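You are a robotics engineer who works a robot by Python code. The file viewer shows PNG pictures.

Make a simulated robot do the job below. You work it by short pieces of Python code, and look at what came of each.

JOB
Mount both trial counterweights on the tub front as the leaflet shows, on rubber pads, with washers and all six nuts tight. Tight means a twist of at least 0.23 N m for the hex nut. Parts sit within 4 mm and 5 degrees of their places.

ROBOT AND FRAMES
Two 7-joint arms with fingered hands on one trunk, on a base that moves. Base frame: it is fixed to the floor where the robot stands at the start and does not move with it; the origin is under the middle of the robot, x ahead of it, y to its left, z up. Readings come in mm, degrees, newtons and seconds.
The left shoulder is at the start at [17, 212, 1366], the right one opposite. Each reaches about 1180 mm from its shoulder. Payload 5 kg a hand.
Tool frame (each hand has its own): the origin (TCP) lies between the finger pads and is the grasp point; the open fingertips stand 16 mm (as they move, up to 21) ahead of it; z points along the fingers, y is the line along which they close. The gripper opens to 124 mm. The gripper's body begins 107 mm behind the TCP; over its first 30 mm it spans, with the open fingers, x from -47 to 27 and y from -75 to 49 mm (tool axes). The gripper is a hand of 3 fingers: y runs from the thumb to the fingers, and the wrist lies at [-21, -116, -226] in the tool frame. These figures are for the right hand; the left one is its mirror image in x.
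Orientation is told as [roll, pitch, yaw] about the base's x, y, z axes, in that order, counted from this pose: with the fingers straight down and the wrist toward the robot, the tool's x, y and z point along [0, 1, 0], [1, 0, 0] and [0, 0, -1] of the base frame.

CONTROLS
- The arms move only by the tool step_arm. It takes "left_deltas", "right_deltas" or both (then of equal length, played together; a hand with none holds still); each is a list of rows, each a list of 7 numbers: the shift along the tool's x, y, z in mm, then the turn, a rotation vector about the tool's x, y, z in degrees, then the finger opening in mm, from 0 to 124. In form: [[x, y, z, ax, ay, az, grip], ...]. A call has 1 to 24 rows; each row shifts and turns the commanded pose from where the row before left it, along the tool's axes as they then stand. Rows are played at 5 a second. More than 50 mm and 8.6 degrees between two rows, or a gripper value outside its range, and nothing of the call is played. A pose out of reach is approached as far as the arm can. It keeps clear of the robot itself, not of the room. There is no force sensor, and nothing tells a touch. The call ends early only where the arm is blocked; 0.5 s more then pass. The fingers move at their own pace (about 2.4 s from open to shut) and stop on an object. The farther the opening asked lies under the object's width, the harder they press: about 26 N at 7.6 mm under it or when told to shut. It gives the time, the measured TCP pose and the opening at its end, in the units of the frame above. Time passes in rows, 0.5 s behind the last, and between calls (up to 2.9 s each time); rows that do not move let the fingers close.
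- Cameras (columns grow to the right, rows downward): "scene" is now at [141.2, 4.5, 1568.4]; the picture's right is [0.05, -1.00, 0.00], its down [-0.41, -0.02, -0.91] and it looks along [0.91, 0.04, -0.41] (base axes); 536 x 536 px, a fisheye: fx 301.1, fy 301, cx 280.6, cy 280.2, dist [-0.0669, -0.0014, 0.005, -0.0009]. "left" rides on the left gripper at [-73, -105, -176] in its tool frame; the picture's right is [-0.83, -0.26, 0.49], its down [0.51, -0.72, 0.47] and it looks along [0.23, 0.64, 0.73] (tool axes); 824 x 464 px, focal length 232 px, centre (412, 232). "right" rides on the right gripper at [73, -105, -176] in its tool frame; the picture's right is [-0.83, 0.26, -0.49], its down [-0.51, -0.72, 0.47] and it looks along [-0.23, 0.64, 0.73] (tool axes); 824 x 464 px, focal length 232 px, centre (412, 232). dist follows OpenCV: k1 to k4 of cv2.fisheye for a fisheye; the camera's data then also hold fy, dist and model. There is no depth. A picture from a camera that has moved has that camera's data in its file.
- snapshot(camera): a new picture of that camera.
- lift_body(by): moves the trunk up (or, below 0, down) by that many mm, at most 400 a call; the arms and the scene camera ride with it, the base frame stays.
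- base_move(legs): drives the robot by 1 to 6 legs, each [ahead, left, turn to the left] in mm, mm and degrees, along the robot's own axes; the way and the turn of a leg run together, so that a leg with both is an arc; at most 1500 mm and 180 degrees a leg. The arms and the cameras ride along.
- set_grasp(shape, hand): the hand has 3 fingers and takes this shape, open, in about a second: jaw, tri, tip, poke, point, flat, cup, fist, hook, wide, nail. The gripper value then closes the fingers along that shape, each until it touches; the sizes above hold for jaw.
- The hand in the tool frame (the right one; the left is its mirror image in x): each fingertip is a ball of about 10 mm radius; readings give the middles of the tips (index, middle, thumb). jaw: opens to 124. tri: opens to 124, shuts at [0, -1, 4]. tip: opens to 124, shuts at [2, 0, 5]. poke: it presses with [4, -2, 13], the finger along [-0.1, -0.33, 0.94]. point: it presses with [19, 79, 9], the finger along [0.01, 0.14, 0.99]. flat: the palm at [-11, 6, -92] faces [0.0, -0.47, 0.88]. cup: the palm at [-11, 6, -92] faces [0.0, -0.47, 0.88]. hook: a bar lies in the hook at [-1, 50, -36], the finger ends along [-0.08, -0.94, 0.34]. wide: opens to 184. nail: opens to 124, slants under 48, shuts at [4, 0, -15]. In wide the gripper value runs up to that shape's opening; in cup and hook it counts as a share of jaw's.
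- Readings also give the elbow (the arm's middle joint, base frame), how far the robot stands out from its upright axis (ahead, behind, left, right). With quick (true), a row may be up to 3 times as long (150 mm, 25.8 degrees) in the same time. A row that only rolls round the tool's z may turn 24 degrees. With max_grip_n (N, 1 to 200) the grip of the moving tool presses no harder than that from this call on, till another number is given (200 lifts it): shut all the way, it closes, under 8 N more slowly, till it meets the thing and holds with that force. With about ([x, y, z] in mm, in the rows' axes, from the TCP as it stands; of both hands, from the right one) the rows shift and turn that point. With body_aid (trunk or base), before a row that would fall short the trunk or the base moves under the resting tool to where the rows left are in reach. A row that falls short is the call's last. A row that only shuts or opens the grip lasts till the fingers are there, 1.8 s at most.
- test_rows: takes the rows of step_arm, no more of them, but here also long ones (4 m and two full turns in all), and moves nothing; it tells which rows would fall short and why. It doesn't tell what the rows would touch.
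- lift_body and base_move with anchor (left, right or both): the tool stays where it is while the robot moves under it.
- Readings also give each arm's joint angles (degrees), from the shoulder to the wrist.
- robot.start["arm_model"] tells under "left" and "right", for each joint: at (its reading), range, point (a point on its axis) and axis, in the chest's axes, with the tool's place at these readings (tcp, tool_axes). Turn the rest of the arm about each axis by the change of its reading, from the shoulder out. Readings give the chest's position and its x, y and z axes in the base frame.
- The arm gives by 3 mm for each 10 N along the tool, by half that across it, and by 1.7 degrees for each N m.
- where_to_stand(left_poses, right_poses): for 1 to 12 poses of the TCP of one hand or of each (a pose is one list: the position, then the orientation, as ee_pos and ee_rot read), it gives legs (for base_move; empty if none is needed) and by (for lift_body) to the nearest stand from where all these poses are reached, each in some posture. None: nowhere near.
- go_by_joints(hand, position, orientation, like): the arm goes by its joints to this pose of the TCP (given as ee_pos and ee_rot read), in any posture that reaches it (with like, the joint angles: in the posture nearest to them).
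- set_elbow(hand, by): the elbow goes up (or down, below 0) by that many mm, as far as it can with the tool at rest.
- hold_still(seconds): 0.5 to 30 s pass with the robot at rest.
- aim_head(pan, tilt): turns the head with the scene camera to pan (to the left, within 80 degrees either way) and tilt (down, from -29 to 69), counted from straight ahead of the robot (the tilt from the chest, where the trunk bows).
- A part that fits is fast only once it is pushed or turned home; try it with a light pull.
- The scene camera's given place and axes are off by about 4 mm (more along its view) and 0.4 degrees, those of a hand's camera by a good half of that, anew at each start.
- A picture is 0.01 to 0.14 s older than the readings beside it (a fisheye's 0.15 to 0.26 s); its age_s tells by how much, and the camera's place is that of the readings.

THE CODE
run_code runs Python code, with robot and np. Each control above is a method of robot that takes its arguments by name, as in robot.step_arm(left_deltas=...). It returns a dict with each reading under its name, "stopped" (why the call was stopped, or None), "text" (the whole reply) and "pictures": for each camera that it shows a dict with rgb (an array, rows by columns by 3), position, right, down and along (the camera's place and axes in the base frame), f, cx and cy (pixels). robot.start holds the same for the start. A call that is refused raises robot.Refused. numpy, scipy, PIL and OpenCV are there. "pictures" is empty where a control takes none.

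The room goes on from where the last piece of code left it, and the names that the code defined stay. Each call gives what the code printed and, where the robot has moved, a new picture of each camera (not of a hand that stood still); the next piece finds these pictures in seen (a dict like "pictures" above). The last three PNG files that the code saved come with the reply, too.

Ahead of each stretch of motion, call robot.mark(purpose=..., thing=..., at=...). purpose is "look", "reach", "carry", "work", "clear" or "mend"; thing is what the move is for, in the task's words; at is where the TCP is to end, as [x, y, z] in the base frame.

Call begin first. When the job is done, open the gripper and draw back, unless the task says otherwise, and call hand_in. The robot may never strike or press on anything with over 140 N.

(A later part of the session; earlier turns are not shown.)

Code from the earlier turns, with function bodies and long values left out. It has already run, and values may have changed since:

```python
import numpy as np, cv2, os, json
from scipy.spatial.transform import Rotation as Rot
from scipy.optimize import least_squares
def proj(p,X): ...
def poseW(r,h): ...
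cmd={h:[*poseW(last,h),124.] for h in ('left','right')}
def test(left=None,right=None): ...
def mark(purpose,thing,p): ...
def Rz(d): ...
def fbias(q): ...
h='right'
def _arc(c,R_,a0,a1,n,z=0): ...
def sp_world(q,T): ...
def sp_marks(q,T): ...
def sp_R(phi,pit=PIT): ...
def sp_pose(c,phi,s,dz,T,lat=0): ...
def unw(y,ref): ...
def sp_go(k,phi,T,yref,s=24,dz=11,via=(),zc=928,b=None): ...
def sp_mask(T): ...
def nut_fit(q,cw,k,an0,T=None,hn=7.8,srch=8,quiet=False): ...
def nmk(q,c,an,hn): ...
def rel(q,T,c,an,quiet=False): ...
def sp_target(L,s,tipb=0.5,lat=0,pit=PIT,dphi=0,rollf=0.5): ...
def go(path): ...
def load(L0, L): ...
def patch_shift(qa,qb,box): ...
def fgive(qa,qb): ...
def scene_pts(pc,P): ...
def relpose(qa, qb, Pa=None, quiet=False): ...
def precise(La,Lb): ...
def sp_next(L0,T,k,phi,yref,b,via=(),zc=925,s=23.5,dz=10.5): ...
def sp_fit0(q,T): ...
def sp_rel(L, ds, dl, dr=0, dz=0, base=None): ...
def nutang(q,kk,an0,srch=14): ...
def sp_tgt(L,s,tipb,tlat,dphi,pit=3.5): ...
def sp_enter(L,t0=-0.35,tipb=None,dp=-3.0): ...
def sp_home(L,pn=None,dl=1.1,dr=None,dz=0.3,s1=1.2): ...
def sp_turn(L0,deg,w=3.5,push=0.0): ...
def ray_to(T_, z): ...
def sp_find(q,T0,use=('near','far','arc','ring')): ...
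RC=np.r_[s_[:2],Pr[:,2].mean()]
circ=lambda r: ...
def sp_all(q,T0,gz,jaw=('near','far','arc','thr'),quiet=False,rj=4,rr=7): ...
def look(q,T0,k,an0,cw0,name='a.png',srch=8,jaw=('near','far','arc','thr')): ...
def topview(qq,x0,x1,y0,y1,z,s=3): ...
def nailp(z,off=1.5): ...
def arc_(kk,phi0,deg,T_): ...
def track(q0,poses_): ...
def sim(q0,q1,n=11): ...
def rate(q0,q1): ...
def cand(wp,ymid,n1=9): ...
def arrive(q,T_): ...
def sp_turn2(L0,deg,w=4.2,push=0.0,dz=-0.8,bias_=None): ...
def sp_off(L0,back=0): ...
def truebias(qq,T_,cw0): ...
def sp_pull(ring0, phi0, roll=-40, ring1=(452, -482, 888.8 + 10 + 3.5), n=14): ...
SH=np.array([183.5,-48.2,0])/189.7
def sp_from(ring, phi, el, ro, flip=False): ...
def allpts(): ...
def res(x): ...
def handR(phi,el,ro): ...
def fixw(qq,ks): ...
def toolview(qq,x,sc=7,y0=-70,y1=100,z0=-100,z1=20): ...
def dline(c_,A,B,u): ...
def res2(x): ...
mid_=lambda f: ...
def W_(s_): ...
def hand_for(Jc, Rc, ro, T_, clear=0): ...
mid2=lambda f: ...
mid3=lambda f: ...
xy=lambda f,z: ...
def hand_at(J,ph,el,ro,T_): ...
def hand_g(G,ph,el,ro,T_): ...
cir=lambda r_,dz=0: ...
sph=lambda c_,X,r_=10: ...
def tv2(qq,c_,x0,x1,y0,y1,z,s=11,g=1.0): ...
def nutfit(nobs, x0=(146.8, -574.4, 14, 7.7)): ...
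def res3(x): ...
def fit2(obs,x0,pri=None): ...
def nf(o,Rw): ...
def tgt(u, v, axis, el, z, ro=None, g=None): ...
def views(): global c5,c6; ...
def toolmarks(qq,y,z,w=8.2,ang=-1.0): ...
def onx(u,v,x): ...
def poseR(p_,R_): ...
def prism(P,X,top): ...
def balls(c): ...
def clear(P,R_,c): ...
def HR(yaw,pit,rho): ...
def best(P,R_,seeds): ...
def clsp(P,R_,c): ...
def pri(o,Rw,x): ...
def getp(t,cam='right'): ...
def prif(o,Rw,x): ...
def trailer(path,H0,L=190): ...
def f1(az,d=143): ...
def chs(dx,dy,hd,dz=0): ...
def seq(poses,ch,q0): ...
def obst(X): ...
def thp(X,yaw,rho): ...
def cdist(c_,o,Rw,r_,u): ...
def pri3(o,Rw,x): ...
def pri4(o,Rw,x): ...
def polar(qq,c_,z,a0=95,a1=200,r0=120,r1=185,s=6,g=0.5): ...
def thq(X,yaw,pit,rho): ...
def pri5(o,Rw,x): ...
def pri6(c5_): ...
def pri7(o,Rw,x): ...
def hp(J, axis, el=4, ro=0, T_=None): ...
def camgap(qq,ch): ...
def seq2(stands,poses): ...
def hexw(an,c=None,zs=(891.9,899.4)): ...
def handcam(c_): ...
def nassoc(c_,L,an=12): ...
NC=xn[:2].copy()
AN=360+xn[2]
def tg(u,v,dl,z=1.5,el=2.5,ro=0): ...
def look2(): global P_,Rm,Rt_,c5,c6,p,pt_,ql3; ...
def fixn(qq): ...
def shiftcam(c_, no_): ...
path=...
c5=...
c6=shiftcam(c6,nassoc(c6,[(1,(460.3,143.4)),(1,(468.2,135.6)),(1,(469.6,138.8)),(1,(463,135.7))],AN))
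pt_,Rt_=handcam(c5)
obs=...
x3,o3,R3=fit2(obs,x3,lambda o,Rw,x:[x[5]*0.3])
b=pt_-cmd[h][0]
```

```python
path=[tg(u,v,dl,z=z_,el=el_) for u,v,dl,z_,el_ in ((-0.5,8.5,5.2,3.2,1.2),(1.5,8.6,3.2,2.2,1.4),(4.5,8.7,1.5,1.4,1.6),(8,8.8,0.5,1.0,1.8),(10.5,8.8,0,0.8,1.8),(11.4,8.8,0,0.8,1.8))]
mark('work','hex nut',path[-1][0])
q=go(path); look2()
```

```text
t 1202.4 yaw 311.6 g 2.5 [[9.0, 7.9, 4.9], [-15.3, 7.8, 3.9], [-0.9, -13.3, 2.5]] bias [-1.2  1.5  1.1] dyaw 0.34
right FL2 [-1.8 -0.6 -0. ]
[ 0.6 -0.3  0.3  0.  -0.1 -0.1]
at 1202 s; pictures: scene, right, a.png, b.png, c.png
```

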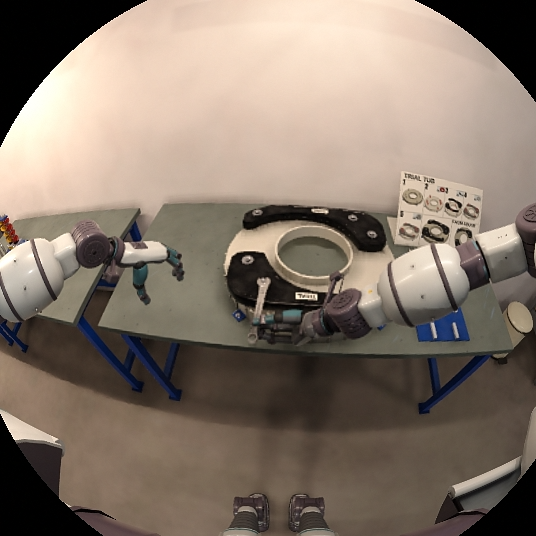

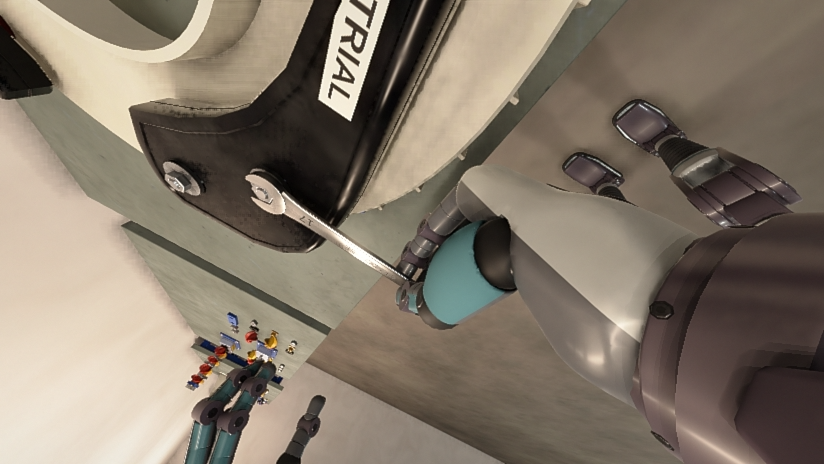

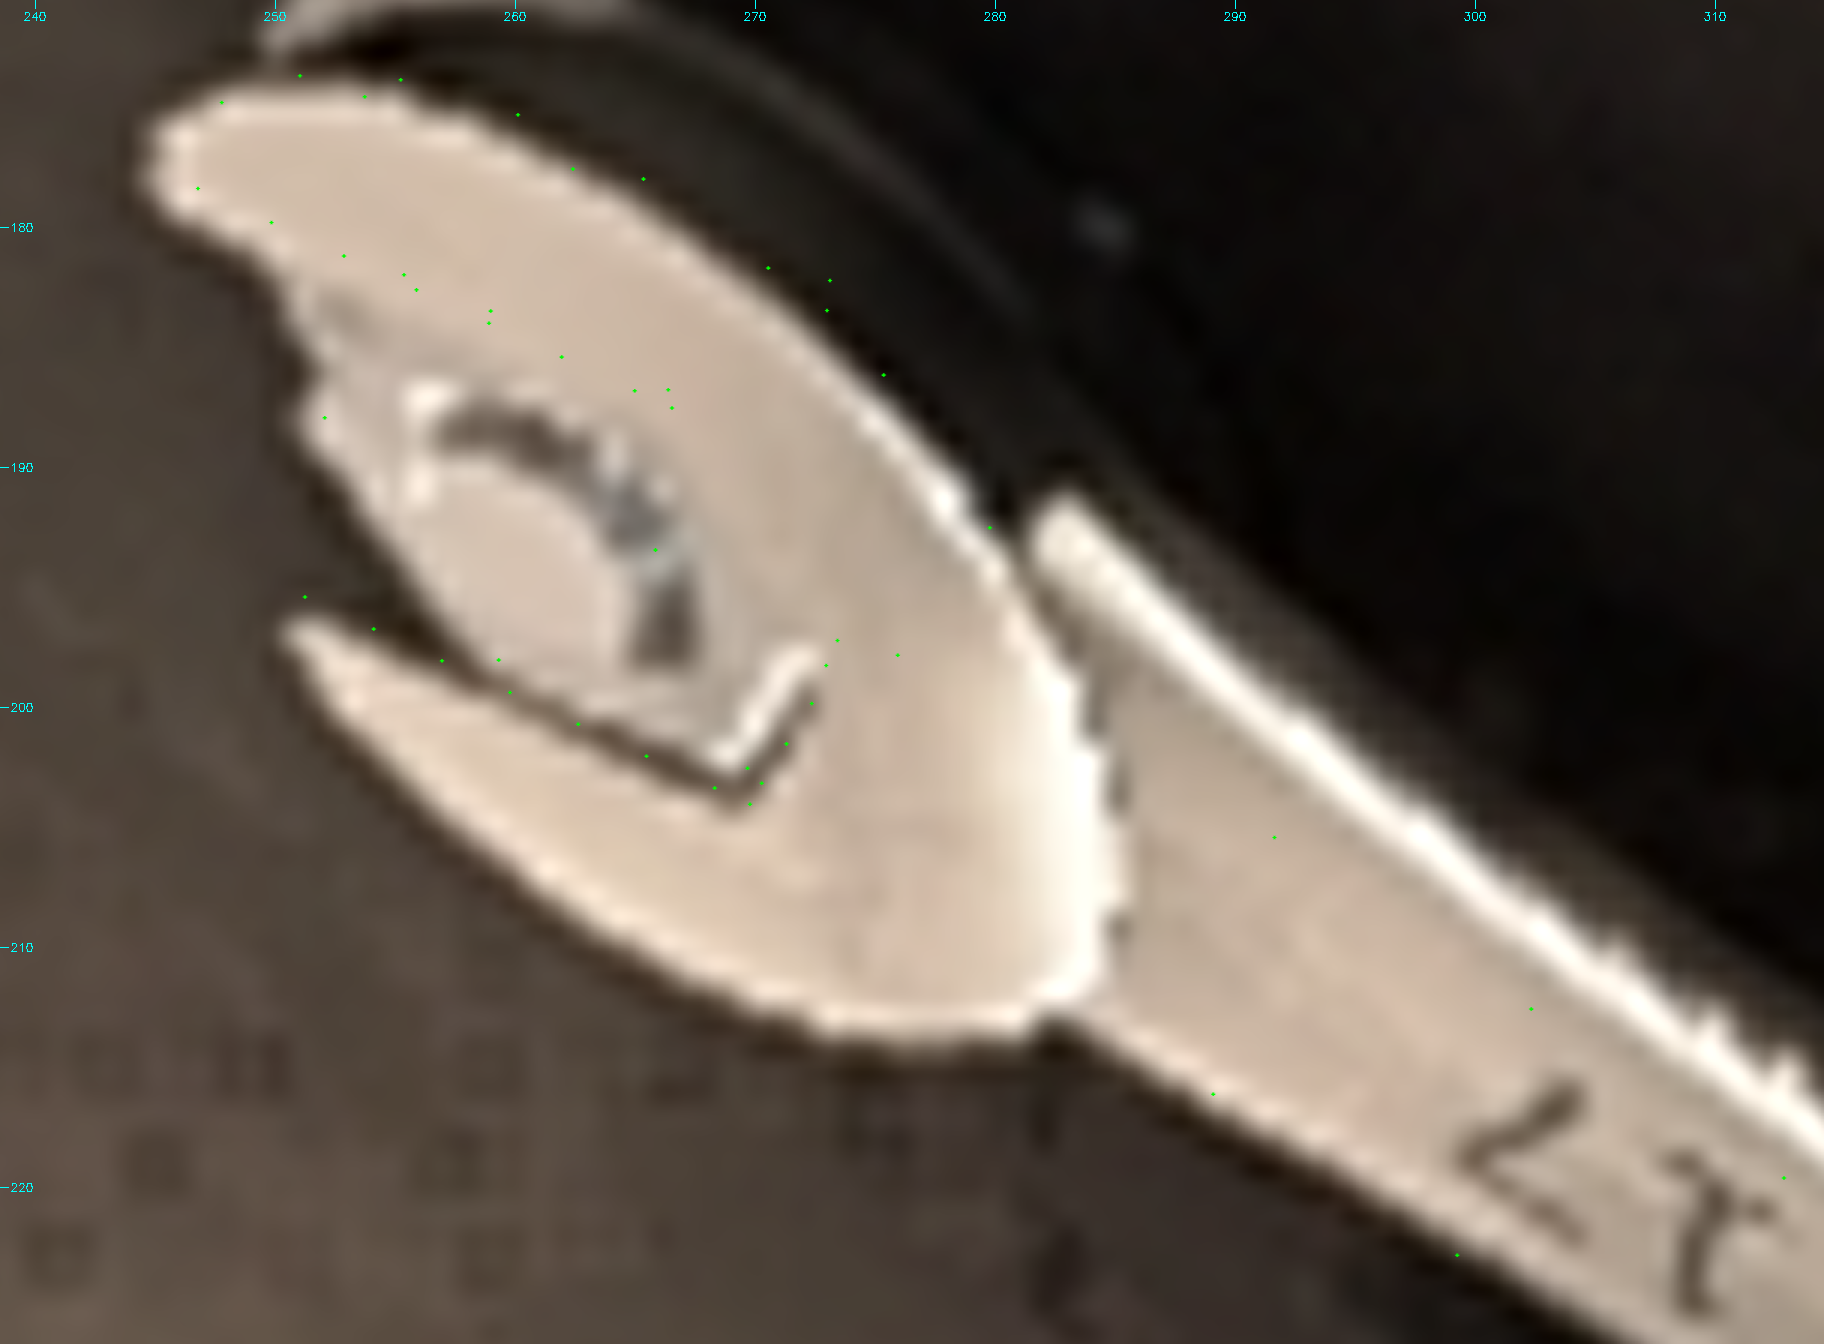

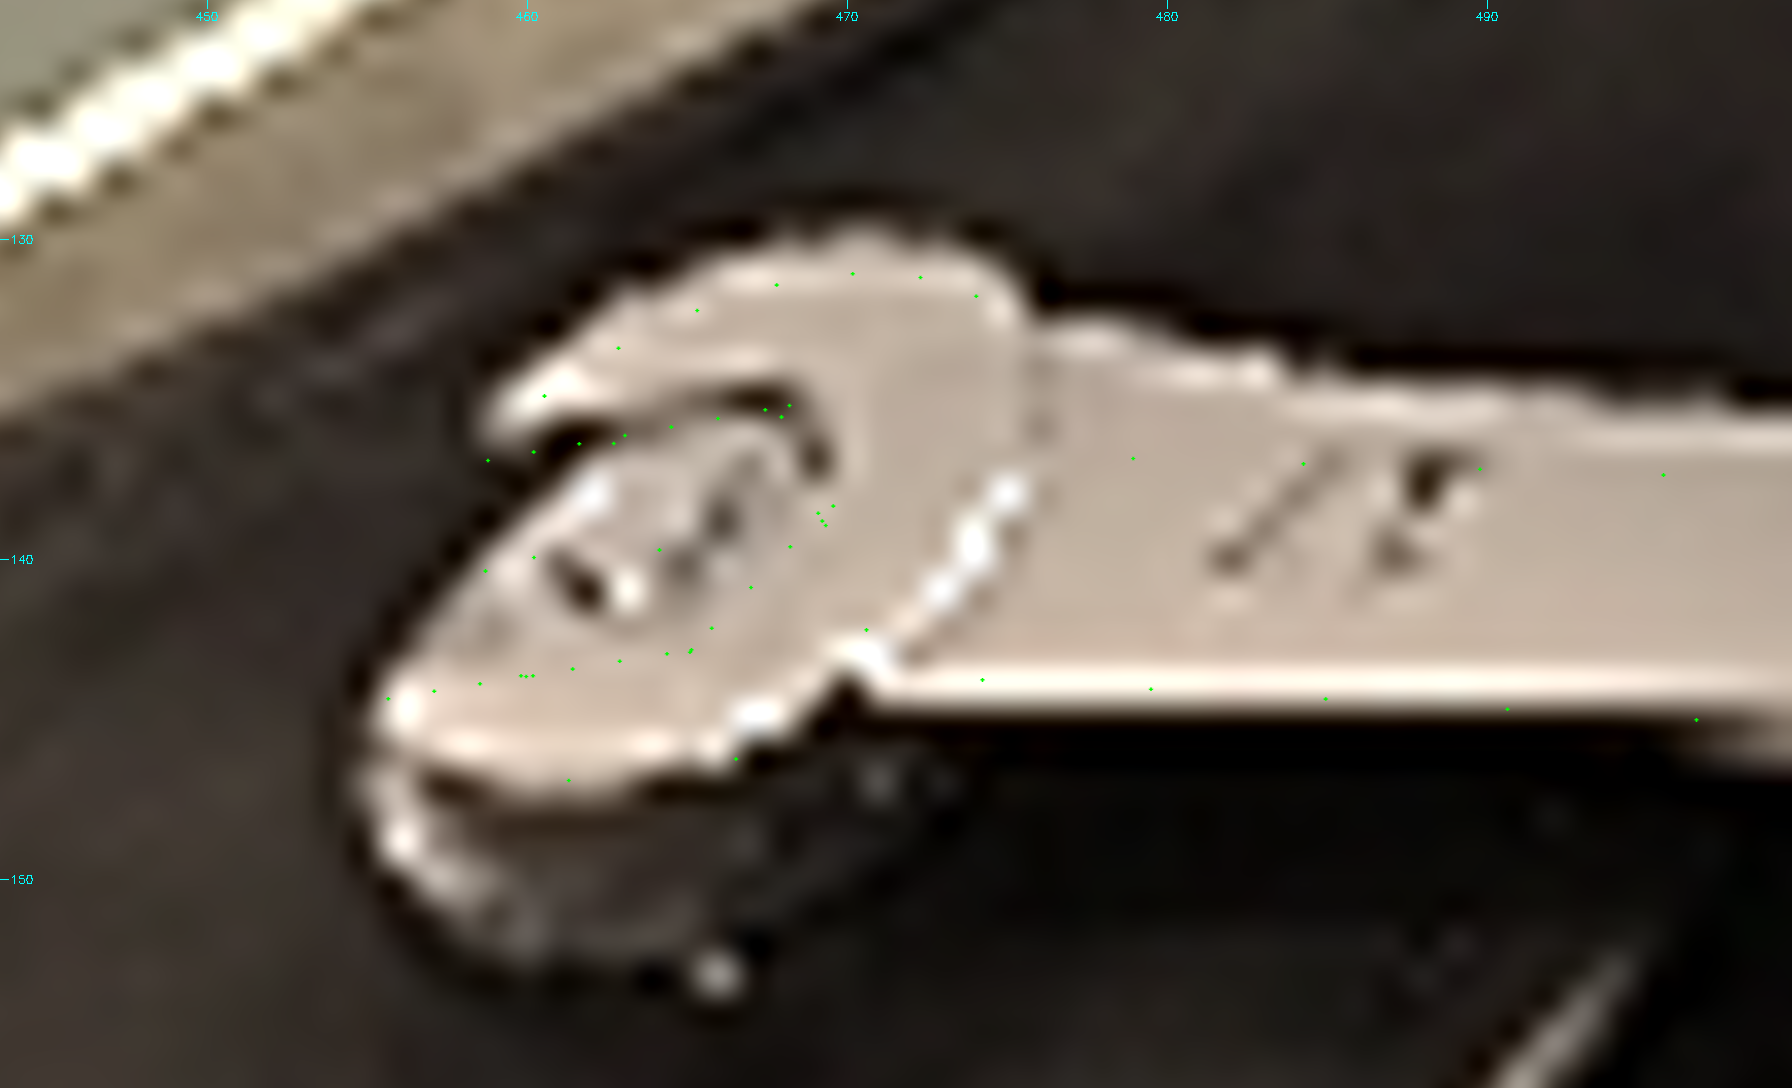

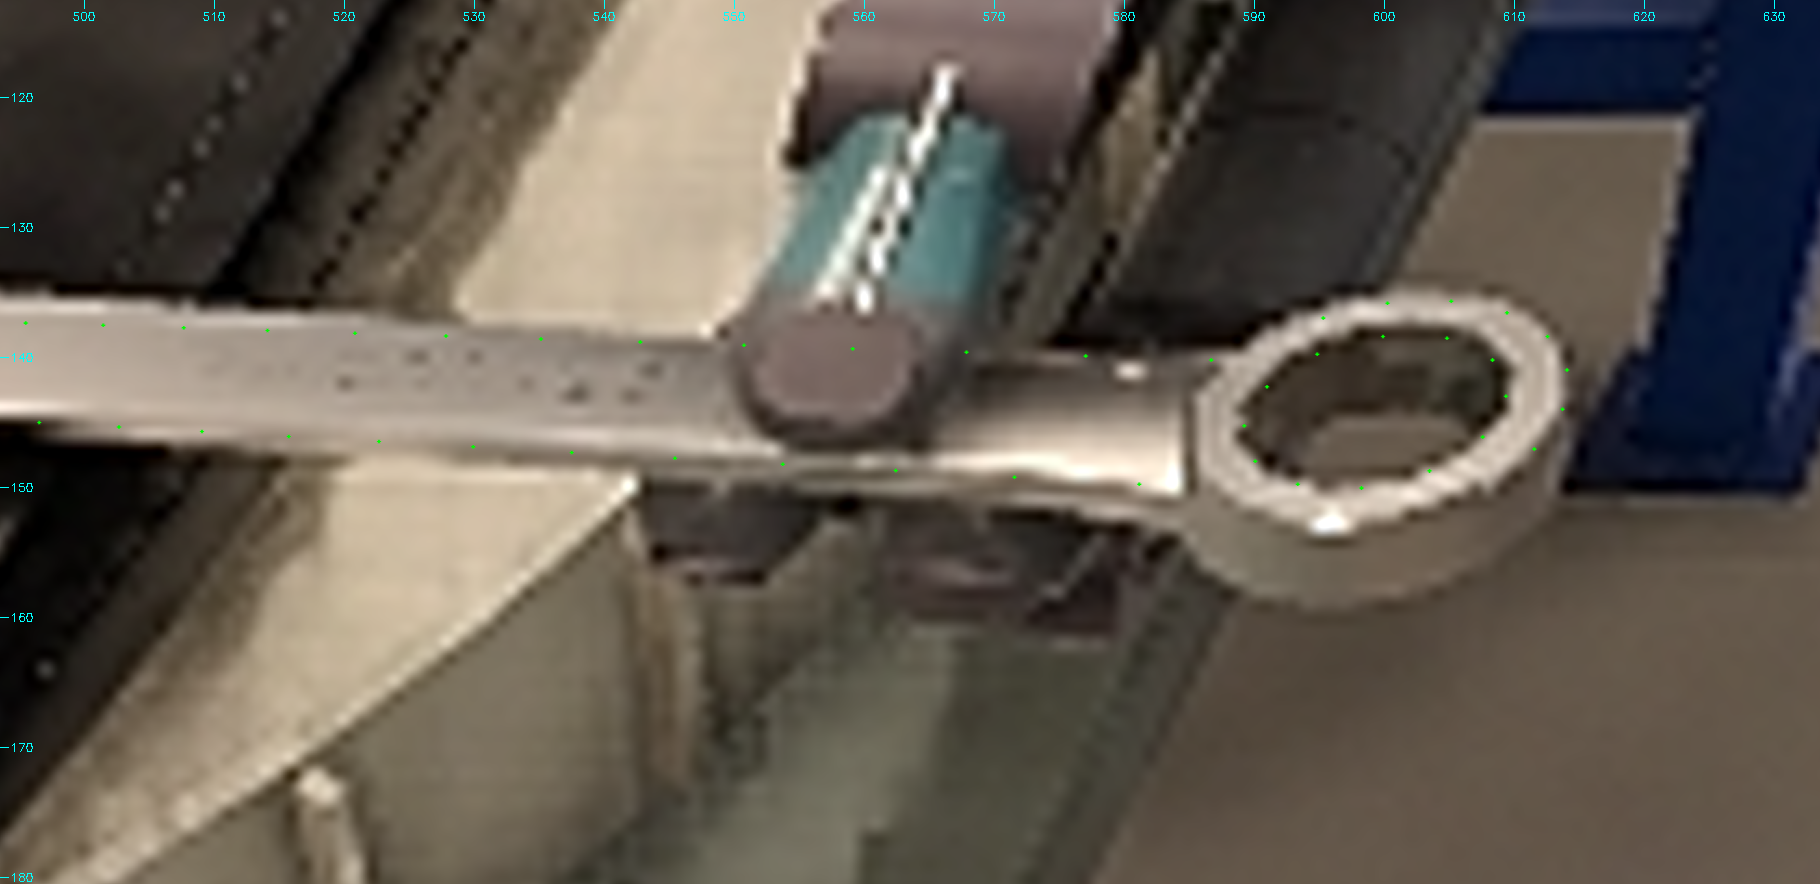

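```python
print(fbias(q), poseW(q['read'],h)[0], q['read']['right_grip_width'])
print(np.round(cmd[h][1],3))
axc=np.r_[NC,0]-np.array([-1.0,1.0,0])
def arc(deg,n,dz=0,ax=None):
    ax=axc if ax is None else ax
    w_=np.ones(n); w_[0]=0.5; w_[-1]=0.5; s_=np.cumsum(w_)/w_.sum()
    return [[ax+Rz(-deg*f_)@(cmd[h][0]-ax)+np.array([0,0,dz*f_]),Rz(-deg*f_)@cmd[h][1],0] for f_ in s_]
t=test(right=arc(58,16))
look2()
```

```text
[-1.2  1.5  1.1] [  -0.9 -574.4  897.9] 2.5
[[ 1.   0.1  0.1]
 [-0.1 -0.1  1. ]
 [ 0.1 -1.  -0.1]]
16 rows: every row is in reach
right fingertips at the last pose, as now bent (base frame): [[910.0, -400.0, 890.0], [887.0, -392.0, 889.0], [899.0, -395.0, 910.0]]
right FL2 [-1.8 -0.6 -0. ]
[ 0.6 -0.3  0.3  0.  -0.1 -0.1]
at 1202 s; pictures: scene, a.png, b.png, c.png
```

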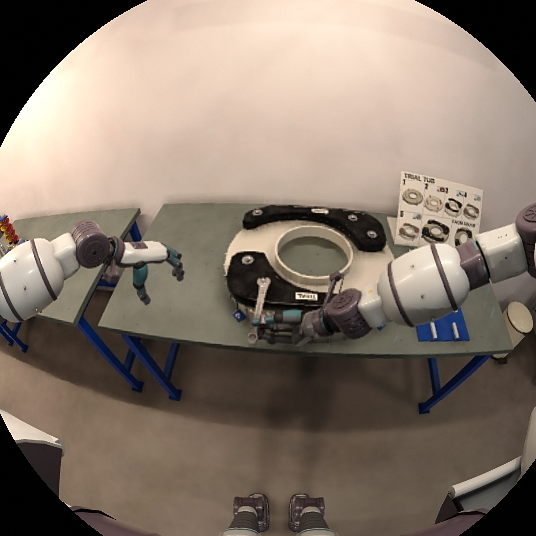

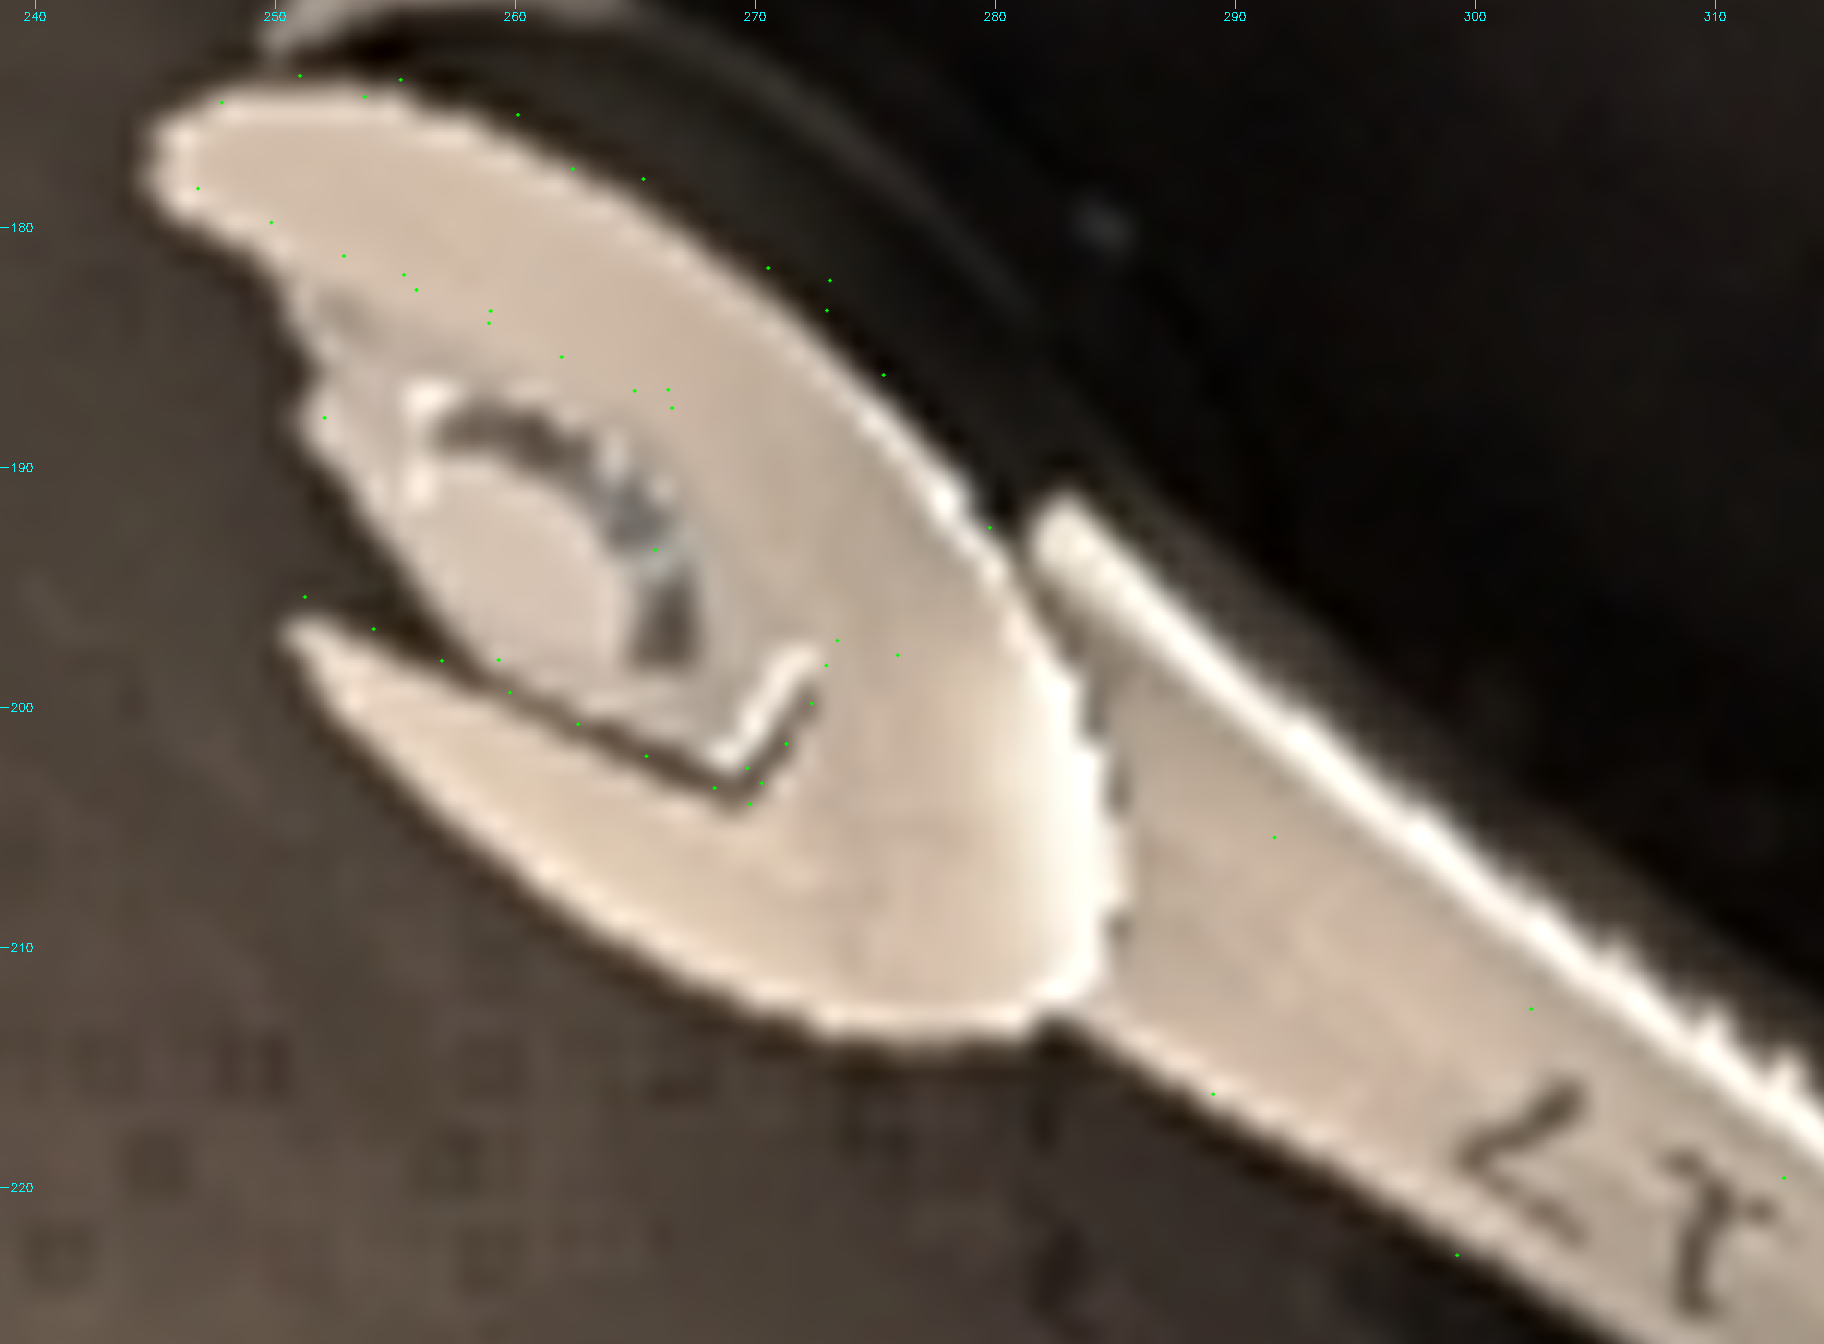

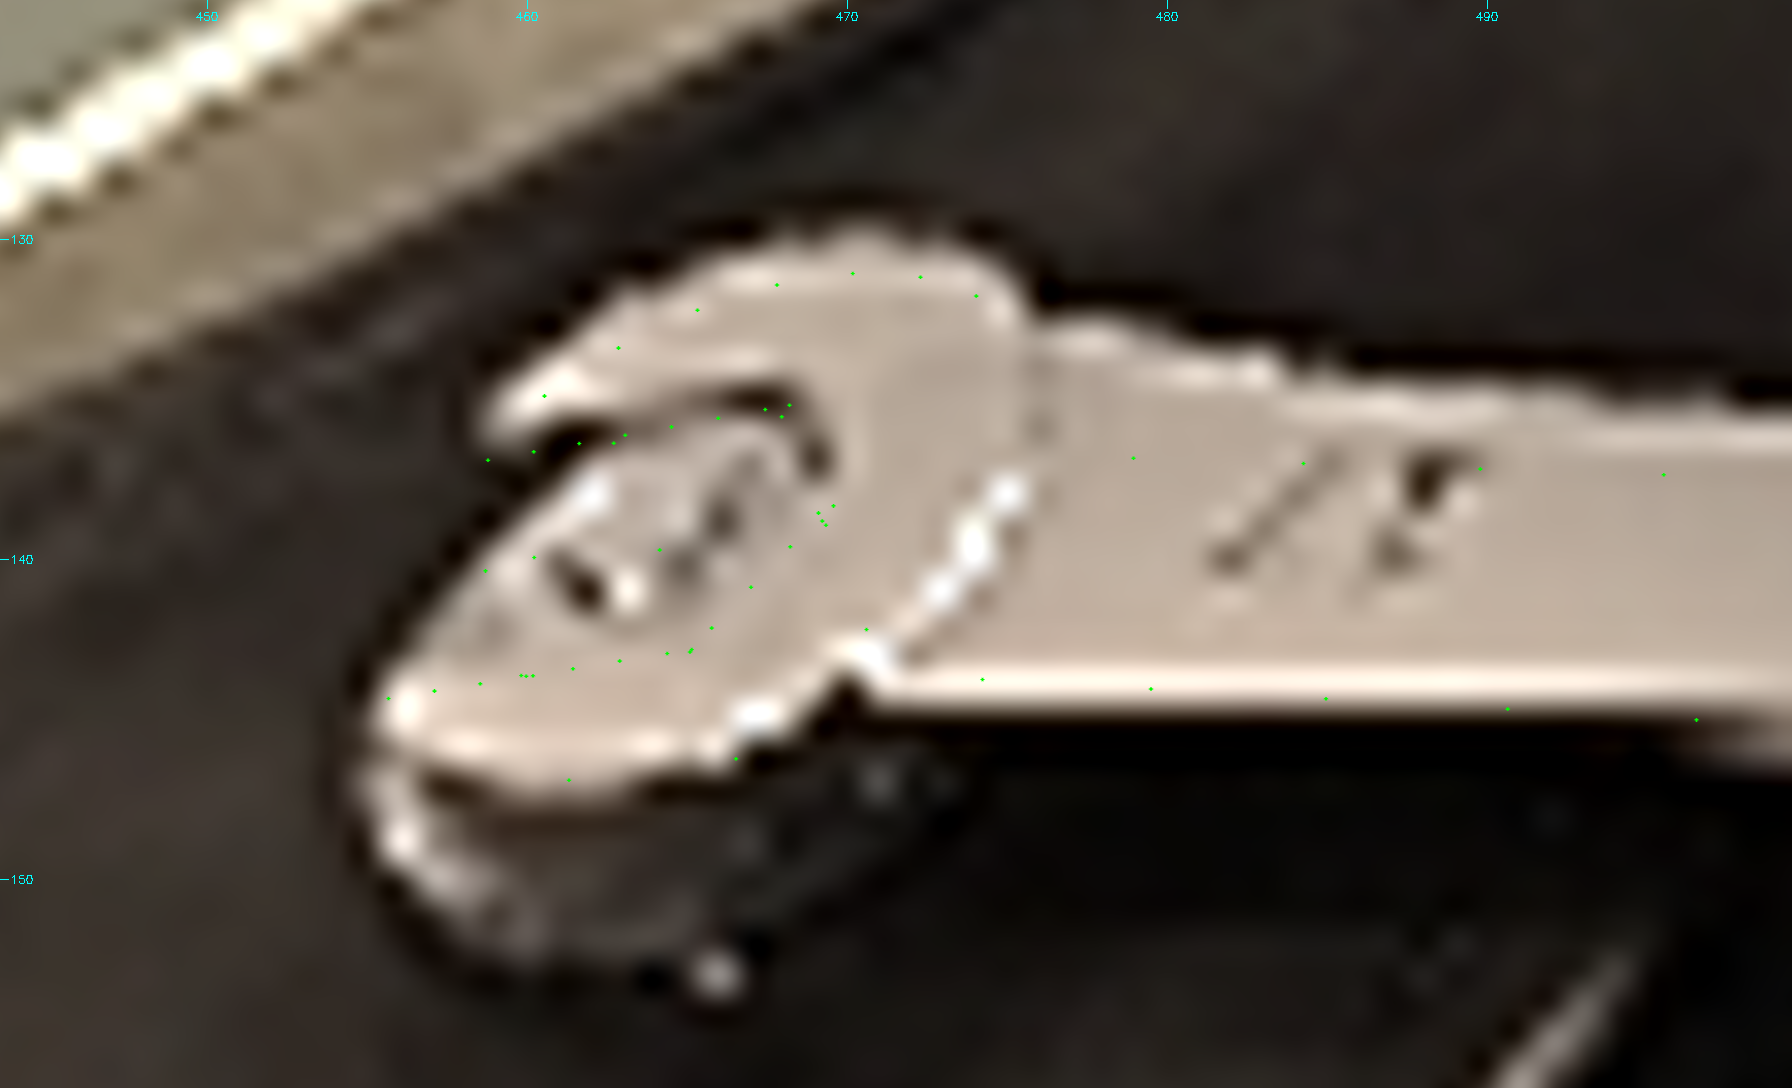

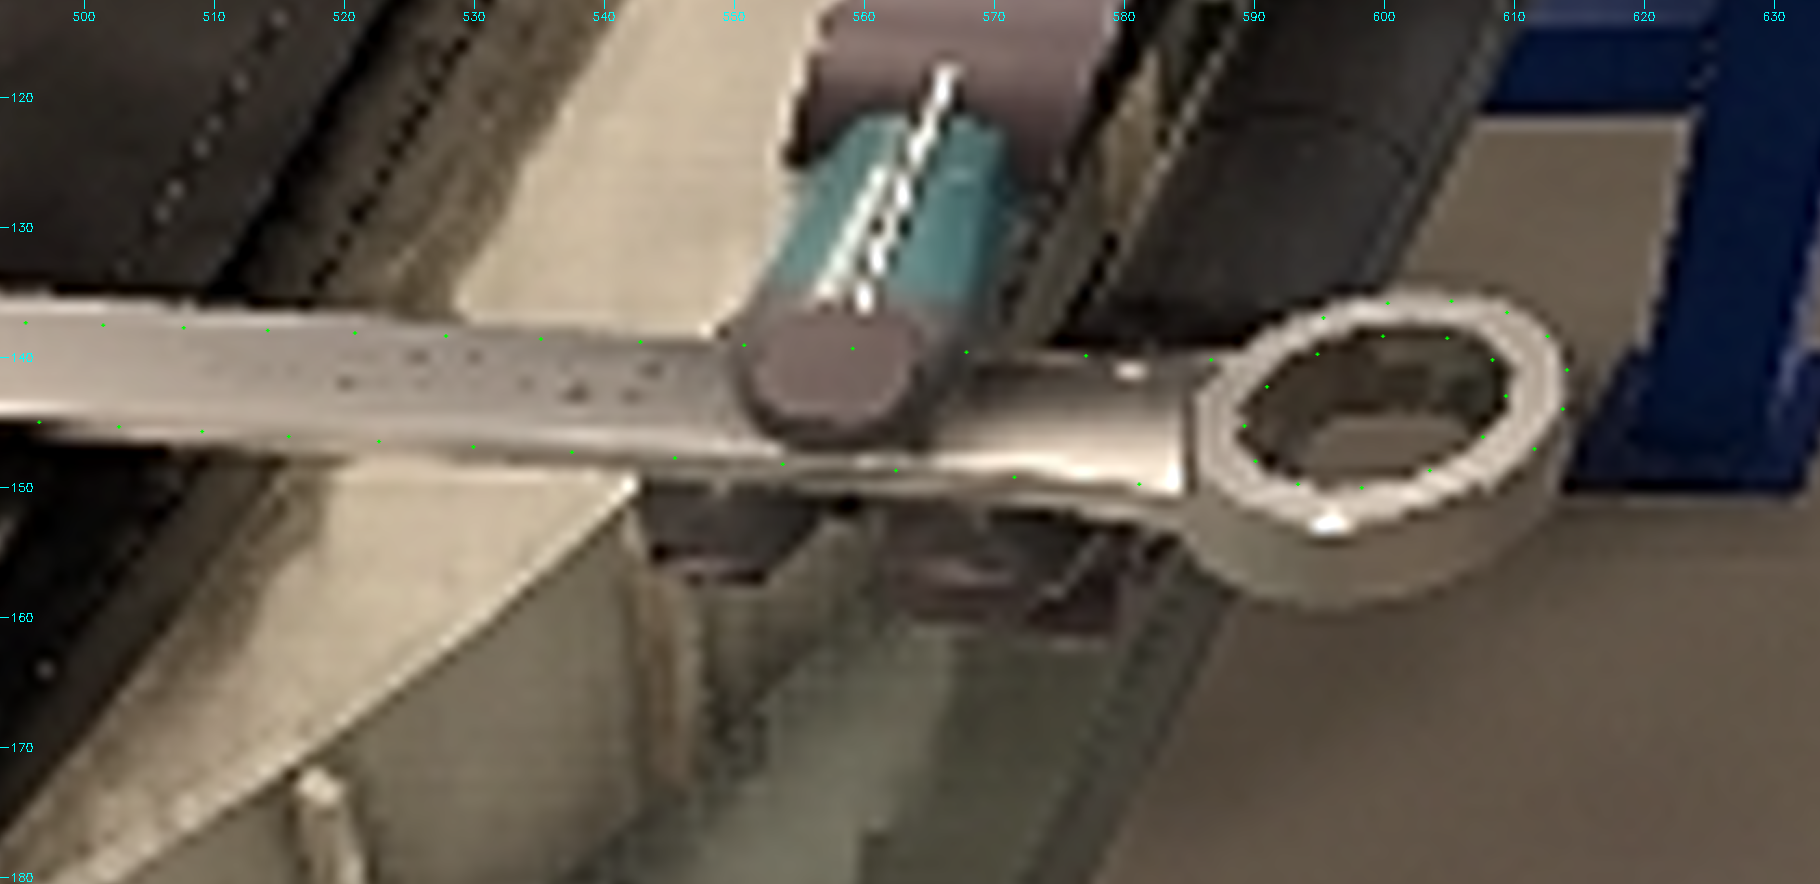

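```python
pa=arc(30,9,dz=-0.4)
mark('work','hex nut (tighten with the spanner)',pa[-1][0])
AN0=AN
q=go(pa)
AN=AN0-28
look2()
```

```text
t 1204.7 yaw 281.6 g 2.6 [[8.4, 8.3, 4.1], [-15.0, 6.0, 4.2], [-0.9, -13.3, 2.5]] bias [-1.6 -0.6  3.2] dyaw 0.67
right FL2 [-1.5 -0.6 -0. ]
[ 0.2 -0.1  0.3  0.  -0.  -0. ]
at 1205 s; pictures: scene, right, a.png, b.png, c.png
```

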